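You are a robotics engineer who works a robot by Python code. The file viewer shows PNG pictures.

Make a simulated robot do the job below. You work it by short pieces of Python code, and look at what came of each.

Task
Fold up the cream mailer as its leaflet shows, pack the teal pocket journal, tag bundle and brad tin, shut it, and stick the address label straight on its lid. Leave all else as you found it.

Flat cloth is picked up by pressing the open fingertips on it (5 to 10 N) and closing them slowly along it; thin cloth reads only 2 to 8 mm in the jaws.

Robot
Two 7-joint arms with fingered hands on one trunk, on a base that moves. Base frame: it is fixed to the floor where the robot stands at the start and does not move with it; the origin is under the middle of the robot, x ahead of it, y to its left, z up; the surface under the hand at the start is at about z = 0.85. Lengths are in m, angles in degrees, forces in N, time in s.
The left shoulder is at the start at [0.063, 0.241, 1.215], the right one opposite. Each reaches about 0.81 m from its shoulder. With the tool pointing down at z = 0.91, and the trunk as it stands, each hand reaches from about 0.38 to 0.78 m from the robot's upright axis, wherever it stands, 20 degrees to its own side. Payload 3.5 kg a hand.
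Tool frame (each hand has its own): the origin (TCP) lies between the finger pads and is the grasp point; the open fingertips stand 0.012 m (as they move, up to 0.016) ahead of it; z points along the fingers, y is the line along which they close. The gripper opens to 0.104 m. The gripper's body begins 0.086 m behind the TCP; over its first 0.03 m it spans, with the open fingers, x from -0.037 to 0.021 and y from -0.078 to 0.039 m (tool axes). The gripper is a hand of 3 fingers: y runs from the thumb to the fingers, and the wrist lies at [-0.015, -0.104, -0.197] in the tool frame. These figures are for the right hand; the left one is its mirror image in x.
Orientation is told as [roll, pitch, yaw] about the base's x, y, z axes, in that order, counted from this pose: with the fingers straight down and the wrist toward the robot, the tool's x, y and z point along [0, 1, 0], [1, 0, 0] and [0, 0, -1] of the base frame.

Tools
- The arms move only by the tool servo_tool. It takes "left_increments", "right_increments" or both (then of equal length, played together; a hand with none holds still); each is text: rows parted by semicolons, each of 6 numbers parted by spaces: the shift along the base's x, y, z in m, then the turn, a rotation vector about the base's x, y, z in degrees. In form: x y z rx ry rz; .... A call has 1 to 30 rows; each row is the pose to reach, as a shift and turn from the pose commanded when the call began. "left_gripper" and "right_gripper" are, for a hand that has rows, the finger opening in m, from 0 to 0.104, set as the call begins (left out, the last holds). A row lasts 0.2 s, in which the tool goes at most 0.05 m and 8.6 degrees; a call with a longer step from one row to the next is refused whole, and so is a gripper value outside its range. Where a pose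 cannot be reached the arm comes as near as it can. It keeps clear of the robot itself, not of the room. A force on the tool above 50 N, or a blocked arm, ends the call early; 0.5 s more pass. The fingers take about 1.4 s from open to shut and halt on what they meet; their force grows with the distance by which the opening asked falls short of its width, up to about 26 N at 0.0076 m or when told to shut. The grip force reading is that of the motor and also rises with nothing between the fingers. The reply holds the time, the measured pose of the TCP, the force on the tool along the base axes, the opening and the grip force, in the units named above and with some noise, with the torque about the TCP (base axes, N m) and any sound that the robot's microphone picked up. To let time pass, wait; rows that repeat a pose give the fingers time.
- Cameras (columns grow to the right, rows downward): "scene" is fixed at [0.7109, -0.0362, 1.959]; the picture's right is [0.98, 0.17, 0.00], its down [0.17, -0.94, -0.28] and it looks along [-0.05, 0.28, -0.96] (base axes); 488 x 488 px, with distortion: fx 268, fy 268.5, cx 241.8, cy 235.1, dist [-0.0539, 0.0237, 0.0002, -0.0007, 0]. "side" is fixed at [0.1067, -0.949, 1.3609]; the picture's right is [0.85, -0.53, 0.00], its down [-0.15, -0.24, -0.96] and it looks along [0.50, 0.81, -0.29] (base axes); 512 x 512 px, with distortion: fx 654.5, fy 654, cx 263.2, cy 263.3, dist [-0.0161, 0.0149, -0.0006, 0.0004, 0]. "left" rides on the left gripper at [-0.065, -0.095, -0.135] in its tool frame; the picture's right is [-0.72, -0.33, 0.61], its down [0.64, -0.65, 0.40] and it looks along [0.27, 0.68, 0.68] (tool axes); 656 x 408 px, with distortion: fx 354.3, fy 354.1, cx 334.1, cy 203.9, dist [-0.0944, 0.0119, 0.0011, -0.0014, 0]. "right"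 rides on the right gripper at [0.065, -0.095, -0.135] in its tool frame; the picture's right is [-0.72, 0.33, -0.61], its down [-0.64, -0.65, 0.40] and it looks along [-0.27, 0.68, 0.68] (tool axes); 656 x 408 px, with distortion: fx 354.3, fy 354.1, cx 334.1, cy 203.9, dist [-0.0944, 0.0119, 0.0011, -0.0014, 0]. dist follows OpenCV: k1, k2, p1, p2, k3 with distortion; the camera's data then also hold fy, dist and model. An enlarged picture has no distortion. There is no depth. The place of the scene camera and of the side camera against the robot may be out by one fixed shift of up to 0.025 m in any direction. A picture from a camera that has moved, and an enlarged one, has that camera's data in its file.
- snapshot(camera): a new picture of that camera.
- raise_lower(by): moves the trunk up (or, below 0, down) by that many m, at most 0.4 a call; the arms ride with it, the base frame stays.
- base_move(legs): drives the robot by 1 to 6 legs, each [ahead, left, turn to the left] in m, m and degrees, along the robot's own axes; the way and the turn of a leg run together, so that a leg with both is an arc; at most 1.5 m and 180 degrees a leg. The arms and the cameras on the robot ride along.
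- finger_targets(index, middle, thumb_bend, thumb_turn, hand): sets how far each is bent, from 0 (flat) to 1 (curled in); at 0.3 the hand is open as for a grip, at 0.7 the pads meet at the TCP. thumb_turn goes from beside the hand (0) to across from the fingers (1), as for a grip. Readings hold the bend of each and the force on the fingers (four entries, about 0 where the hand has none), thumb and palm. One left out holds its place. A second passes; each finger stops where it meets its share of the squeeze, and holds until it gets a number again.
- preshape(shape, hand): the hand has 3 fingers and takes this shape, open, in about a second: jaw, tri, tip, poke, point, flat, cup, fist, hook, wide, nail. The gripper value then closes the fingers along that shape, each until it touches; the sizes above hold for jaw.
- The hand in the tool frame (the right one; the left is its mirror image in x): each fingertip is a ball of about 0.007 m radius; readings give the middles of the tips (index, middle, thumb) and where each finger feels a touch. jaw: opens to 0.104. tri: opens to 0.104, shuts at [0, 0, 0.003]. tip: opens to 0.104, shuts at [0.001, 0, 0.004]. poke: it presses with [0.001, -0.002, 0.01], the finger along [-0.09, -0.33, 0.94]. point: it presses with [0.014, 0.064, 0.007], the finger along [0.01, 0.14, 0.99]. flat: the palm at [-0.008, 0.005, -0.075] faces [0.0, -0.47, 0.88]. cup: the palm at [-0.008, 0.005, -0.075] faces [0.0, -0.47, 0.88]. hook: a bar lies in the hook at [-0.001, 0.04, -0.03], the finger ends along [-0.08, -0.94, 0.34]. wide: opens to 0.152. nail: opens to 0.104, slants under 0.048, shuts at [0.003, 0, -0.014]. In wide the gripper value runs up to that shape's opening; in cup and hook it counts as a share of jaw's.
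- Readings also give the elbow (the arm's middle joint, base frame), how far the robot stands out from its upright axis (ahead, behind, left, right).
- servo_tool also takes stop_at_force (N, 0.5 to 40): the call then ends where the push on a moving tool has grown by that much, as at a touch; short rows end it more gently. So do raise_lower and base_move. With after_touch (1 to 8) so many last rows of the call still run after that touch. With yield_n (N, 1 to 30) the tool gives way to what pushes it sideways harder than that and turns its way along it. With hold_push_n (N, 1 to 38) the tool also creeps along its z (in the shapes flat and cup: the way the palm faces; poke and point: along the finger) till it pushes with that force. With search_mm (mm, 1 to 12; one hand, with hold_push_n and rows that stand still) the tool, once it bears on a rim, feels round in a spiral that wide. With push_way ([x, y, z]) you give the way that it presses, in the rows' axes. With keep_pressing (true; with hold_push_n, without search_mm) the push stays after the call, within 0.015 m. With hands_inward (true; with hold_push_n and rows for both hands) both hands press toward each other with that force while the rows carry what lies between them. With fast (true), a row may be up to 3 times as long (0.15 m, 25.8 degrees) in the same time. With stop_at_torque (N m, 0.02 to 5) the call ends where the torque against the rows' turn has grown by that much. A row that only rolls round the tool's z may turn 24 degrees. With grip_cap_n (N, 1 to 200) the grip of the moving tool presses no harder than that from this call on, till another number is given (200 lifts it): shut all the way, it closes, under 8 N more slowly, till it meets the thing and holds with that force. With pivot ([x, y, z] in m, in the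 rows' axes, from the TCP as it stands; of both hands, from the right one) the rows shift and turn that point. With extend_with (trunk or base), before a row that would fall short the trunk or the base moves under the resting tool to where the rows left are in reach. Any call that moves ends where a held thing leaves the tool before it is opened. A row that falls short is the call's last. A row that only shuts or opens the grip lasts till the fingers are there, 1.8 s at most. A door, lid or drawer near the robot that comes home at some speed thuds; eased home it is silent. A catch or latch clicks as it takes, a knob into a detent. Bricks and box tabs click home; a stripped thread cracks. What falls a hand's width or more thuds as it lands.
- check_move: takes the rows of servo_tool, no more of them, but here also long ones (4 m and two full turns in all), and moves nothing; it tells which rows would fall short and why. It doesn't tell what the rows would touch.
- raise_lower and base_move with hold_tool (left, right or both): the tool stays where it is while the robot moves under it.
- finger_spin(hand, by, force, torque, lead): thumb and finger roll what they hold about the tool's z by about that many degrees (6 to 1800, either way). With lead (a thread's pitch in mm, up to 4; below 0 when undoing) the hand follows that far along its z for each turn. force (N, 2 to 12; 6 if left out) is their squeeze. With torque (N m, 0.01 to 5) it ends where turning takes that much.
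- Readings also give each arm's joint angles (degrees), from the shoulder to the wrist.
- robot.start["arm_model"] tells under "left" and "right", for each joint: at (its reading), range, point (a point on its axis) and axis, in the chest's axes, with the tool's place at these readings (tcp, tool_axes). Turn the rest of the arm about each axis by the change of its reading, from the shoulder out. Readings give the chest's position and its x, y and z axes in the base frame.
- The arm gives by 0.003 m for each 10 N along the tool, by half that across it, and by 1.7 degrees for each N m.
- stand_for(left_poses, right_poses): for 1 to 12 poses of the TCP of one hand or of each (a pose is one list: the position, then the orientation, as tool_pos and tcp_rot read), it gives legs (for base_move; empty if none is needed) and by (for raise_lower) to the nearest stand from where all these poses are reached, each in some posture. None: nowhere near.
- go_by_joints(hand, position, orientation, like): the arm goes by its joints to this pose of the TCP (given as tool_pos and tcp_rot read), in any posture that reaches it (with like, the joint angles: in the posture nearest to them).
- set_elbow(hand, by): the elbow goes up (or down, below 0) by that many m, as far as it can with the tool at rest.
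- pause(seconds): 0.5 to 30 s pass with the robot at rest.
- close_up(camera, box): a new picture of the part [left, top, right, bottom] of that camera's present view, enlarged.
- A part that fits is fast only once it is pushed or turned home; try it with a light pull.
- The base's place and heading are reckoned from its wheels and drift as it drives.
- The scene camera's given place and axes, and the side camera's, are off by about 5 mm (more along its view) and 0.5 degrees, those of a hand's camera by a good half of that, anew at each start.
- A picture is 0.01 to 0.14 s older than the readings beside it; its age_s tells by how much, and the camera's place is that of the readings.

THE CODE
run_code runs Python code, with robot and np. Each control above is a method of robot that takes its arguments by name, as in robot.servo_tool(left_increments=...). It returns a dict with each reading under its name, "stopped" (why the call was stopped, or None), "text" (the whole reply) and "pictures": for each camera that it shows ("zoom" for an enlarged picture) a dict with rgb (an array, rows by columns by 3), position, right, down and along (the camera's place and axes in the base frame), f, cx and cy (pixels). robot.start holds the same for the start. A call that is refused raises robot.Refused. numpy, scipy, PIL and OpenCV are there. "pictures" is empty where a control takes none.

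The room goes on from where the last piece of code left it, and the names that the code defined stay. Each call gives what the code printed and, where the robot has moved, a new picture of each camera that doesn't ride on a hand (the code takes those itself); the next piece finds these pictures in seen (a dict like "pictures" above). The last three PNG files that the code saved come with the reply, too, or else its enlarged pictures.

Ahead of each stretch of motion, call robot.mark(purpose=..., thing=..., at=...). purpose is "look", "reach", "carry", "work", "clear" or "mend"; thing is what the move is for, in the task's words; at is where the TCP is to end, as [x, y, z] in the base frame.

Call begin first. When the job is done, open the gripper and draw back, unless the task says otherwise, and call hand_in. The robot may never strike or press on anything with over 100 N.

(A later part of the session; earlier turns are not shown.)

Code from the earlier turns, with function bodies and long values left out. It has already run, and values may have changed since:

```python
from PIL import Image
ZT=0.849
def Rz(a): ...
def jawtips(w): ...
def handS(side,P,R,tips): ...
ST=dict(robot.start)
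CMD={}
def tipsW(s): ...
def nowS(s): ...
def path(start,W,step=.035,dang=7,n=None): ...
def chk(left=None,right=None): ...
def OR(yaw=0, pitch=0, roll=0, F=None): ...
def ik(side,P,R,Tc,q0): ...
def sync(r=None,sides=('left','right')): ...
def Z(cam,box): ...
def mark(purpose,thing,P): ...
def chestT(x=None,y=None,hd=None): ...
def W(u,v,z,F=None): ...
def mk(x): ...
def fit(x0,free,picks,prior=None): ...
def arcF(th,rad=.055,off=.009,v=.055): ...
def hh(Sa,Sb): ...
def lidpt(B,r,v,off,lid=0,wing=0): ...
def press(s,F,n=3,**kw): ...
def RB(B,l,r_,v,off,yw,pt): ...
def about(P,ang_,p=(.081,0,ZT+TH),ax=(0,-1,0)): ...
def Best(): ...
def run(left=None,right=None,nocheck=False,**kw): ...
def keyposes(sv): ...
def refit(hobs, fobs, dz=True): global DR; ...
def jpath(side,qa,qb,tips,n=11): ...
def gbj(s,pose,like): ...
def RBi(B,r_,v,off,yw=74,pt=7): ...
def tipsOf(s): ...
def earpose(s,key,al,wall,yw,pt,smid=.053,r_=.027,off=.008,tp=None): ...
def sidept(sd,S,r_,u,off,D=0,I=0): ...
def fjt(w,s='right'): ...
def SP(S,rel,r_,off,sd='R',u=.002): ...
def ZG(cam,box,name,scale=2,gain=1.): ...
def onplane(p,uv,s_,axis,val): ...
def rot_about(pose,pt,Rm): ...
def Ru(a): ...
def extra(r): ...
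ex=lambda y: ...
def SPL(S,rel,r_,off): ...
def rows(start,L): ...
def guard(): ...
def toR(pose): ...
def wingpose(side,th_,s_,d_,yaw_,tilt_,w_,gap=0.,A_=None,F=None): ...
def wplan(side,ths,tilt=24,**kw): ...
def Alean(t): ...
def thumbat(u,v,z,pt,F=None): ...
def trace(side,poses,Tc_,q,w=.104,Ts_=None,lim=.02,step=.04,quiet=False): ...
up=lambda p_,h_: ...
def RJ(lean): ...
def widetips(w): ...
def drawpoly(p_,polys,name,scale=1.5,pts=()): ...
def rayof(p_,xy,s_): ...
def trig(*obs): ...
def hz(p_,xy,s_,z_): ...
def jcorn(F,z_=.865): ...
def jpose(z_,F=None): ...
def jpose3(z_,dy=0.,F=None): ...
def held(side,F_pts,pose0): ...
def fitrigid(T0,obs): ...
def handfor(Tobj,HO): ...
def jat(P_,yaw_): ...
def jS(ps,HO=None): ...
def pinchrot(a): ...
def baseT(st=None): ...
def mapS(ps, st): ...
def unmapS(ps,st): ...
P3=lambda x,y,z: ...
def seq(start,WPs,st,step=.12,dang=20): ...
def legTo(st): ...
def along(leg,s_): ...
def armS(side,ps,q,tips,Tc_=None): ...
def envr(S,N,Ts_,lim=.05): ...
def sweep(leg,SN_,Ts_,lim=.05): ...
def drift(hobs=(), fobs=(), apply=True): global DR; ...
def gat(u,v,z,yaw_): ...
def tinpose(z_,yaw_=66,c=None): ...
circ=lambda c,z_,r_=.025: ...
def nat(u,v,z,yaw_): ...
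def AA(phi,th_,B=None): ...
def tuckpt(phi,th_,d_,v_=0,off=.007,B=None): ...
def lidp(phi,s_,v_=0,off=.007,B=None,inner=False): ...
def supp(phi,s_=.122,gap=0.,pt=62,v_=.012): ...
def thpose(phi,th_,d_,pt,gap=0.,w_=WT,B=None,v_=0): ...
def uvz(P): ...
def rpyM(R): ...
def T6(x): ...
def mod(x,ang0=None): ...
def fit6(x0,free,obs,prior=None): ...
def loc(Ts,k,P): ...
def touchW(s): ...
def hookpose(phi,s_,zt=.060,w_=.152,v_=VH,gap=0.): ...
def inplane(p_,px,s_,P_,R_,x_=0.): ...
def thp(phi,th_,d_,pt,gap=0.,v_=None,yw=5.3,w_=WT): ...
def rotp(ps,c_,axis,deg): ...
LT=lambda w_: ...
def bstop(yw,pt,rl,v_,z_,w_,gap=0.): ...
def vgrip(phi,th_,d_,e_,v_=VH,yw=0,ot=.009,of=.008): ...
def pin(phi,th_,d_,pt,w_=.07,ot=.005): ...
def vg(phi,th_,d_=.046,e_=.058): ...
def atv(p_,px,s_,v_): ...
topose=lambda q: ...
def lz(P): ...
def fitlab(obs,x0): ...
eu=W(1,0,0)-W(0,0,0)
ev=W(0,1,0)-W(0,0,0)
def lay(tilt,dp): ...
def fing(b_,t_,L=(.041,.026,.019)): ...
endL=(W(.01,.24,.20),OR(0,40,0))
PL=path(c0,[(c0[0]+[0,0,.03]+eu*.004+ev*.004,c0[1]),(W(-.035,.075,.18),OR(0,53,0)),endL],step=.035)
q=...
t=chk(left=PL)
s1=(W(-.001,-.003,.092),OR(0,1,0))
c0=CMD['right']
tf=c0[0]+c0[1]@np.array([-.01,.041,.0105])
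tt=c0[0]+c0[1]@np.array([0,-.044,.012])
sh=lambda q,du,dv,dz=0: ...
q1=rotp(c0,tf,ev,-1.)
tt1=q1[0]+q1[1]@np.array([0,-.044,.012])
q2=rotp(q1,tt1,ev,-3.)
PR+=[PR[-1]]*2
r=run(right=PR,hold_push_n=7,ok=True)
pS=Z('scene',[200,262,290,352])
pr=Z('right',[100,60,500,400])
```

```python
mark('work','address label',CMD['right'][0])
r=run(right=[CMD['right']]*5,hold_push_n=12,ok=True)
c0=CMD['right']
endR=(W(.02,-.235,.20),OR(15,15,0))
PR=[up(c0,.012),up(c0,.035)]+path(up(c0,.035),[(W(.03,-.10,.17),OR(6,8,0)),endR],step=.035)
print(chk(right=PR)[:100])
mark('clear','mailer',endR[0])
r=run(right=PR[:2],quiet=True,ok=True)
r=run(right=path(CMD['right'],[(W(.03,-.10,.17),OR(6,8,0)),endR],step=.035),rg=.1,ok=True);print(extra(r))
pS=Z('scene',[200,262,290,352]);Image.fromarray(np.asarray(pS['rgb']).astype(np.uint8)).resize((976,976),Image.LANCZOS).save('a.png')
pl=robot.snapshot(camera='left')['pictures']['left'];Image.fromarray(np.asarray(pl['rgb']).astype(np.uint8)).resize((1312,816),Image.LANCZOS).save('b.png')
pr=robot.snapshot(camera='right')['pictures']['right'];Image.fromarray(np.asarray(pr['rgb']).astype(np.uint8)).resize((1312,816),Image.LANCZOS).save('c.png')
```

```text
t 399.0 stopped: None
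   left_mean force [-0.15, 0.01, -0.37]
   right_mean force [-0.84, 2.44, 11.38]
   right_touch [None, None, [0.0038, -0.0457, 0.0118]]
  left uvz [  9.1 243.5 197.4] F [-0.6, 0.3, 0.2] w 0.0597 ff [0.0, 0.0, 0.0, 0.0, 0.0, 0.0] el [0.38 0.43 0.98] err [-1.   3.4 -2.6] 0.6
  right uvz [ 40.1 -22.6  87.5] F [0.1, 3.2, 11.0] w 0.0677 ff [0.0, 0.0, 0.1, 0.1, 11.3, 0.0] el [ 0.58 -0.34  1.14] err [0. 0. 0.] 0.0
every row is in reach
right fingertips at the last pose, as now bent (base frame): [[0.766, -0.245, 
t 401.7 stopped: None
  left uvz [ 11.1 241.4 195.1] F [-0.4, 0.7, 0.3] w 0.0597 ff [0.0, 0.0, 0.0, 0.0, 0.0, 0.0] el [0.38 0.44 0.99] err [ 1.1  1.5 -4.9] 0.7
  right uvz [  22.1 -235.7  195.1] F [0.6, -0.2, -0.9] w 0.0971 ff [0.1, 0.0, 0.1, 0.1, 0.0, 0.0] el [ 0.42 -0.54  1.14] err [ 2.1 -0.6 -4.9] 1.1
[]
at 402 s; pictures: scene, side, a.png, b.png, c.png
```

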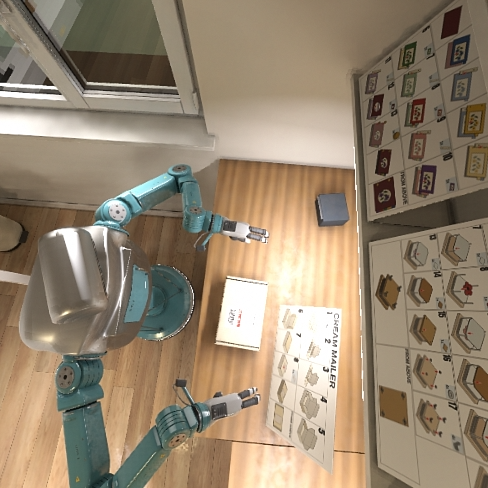

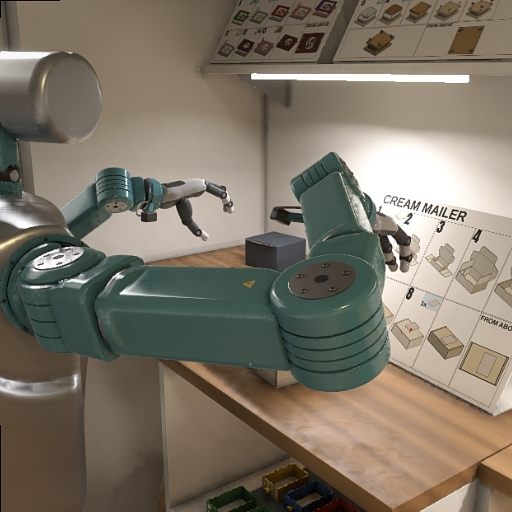

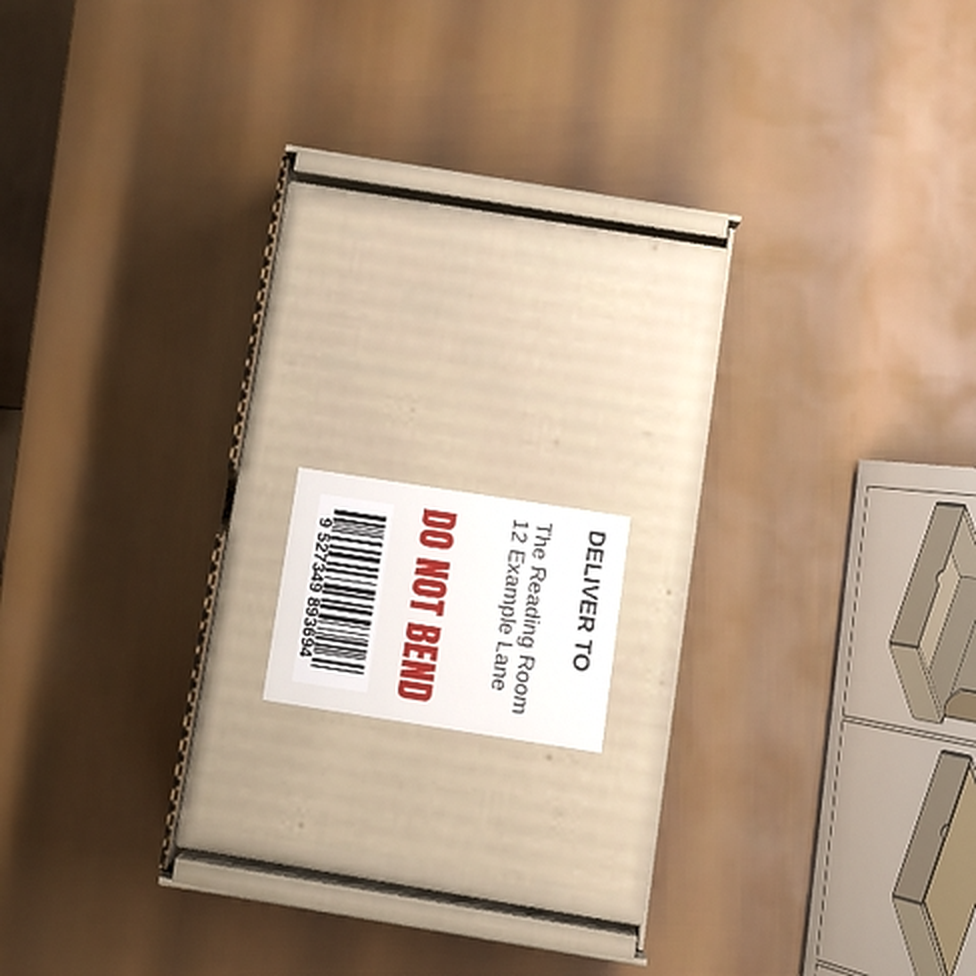

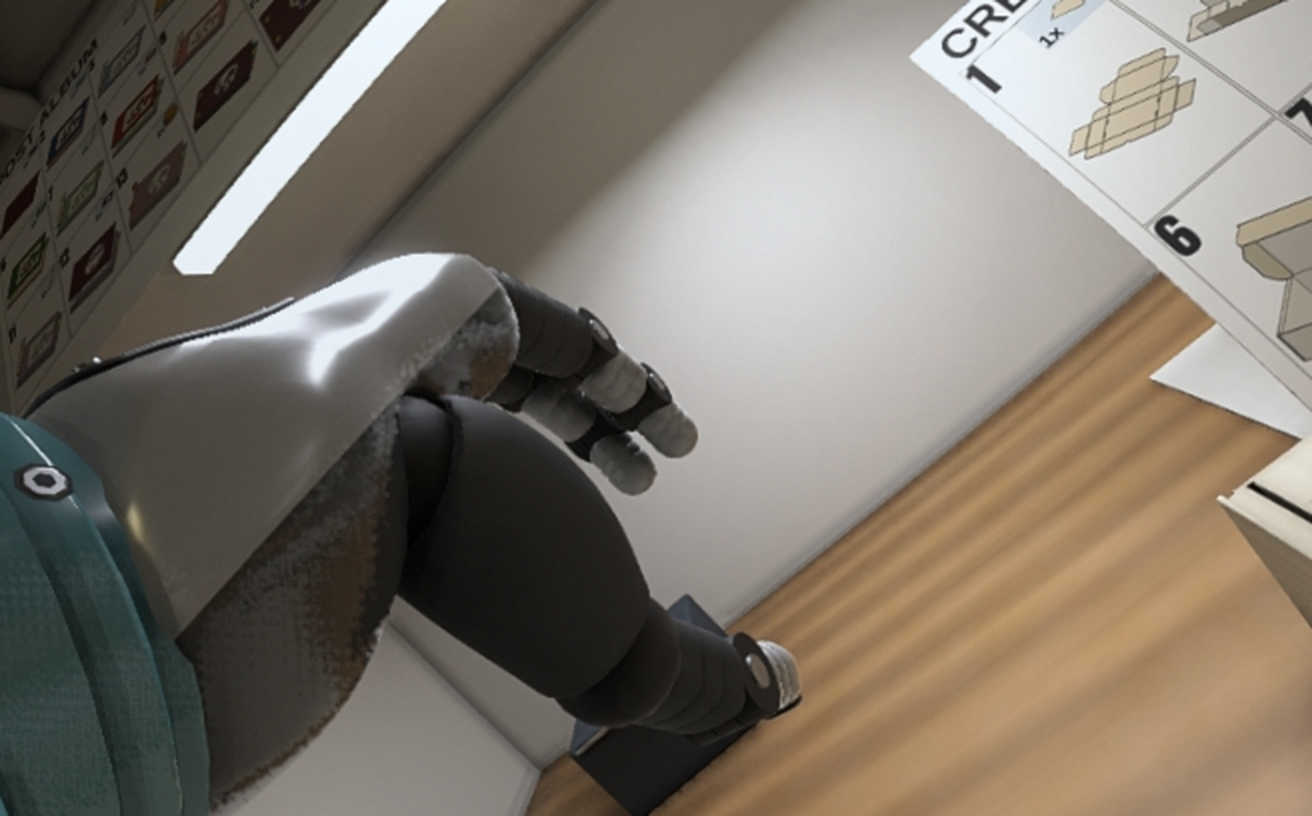

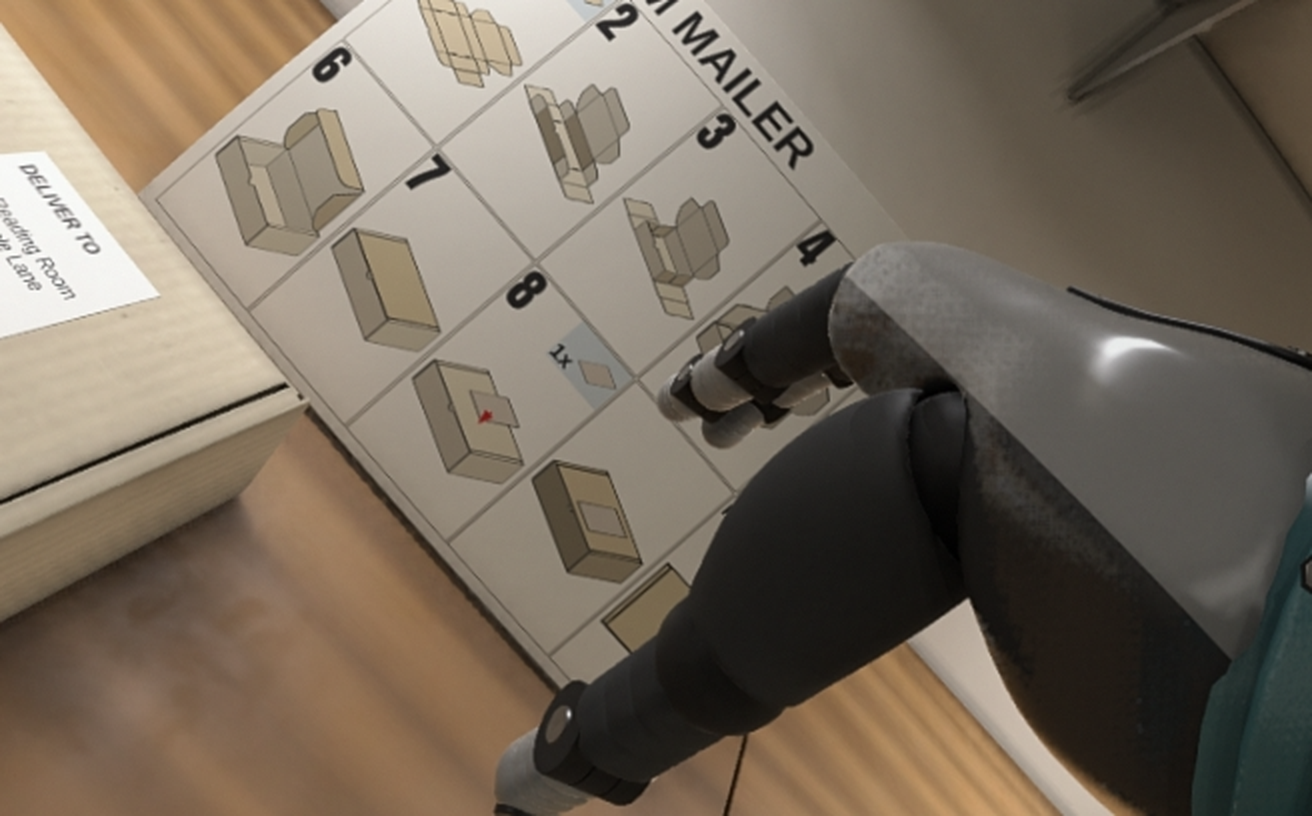

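```python
Lf=np.array([uvz(hz(pS,px,2,ZT+z_)) for px,z_ in(((299,467),.0725),((630,516),.076),((602,752),.076),((263,699),.0725))]);print(Lf,Lf.mean(0))
d_=Lf[1]-Lf[0]+Lf[2]-Lf[3];print('label yaw vs box',np.degrees(np.arctan2(d_[1],d_[0])))
a=np.asarray(robot.start['pictures']['scene']['rgb']).astype(np.uint8);b=np.asarray(robot.snapshot(camera='scene')['pictures']['scene']['rgb']).astype(np.uint8)
Image.fromarray(np.hstack([a,b])).resize((1952,976),Image.LANCZOS).save('a.png')
a=np.asarray(robot.start['pictures']['side']['rgb']).astype(np.uint8);b=np.asarray(robot.snapshot(camera='side')['pictures']['side']['rgb']).astype(np.uint8)
Image.fromarray(np.hstack([a,b])).resize((1536,768),Image.LANCZOS).save('b.png')
```

```text
[[-57.8  14.7  72.5]
 [ 56.1  16.1  76. ]
 [ 57.2 -60.   76. ]
 [-56.9 -61.1  72.5]] [ -0.35  -22.575  74.25 ]
label yaw vs box 0.6282180204846285
at 402 s; pictures: a.png, b.png
```

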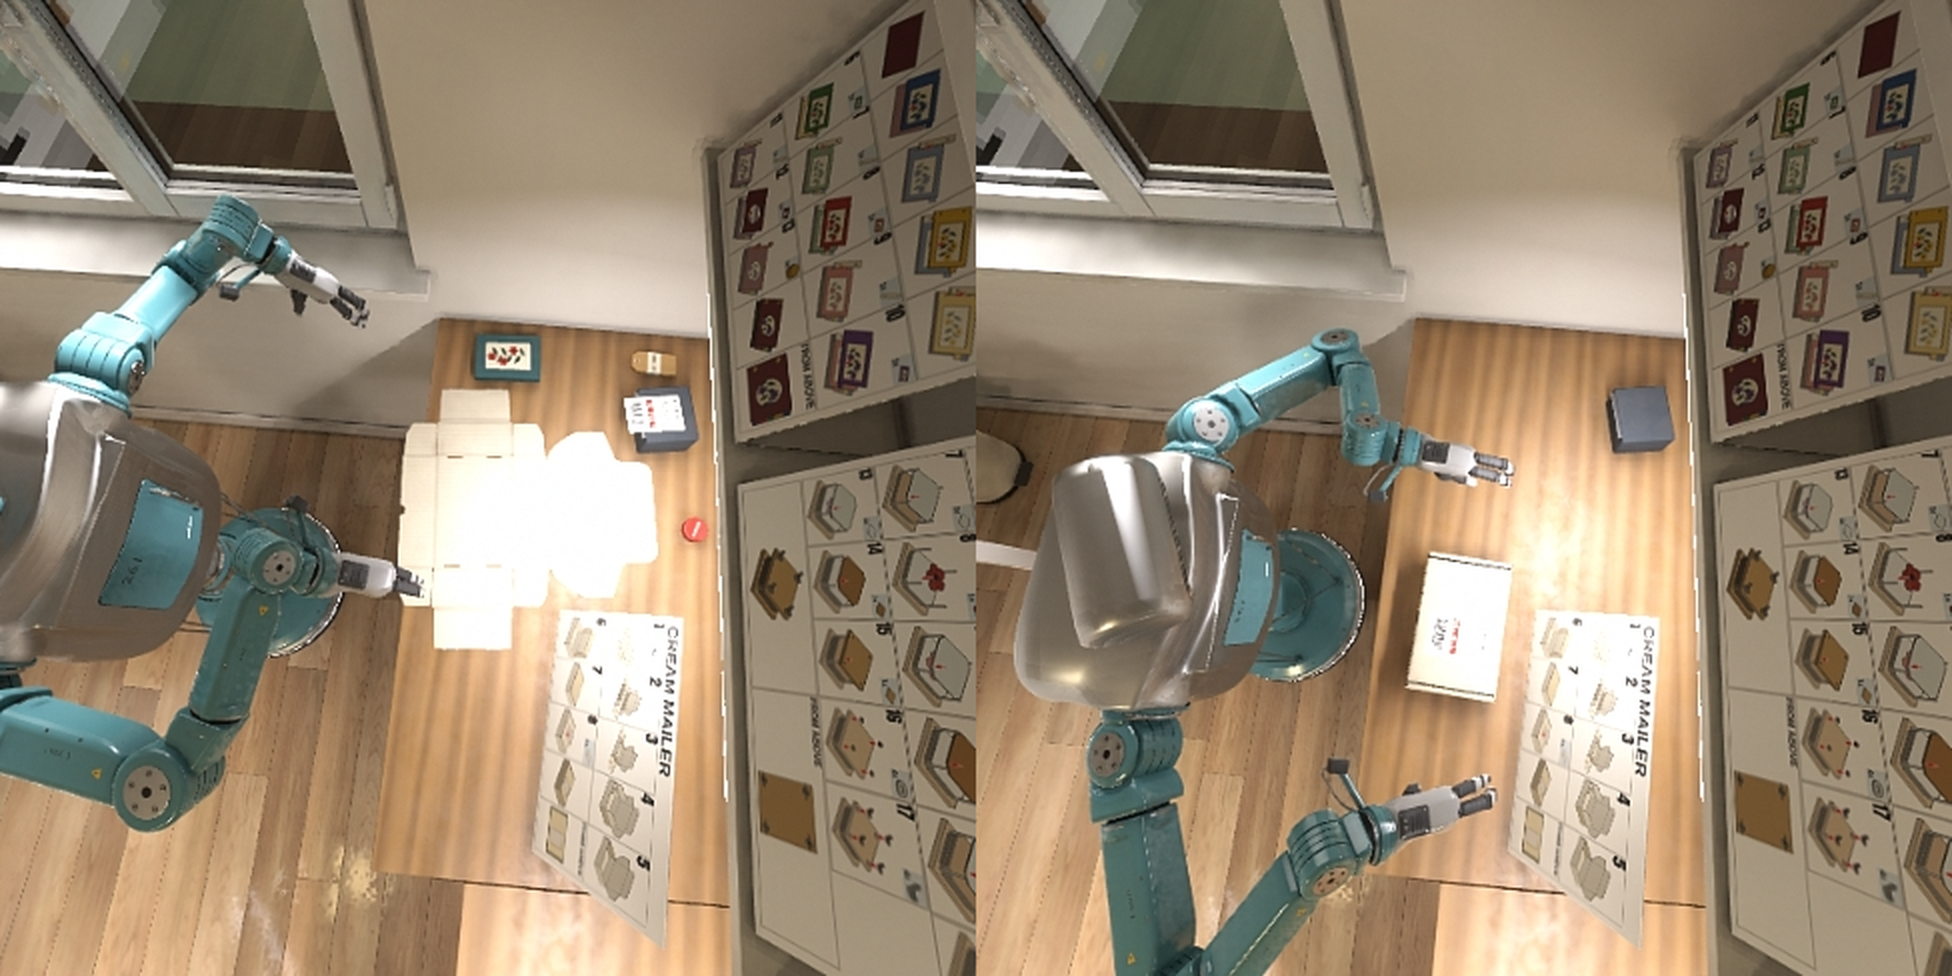

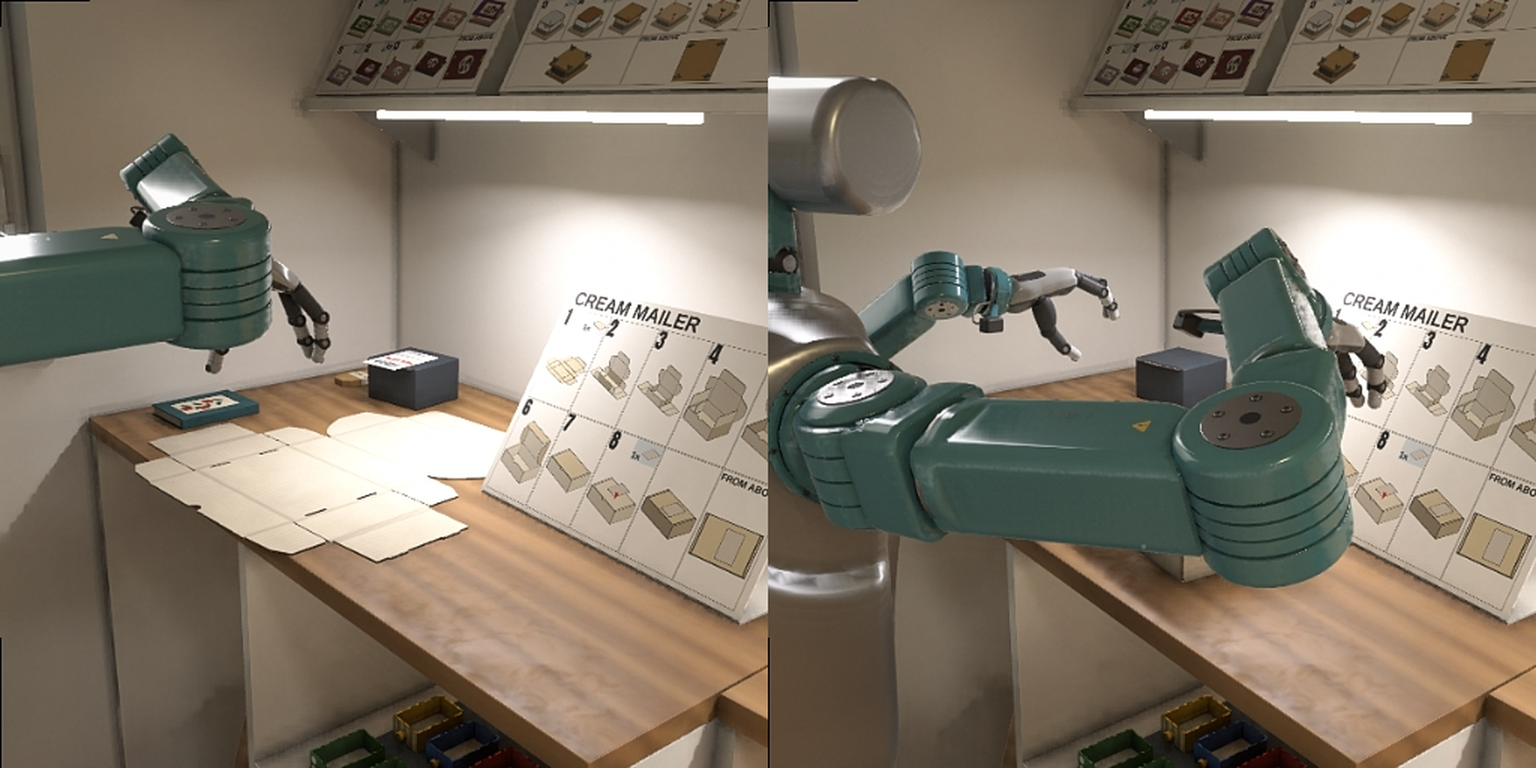

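Request:
hand_in()

```text
Handed in.
```

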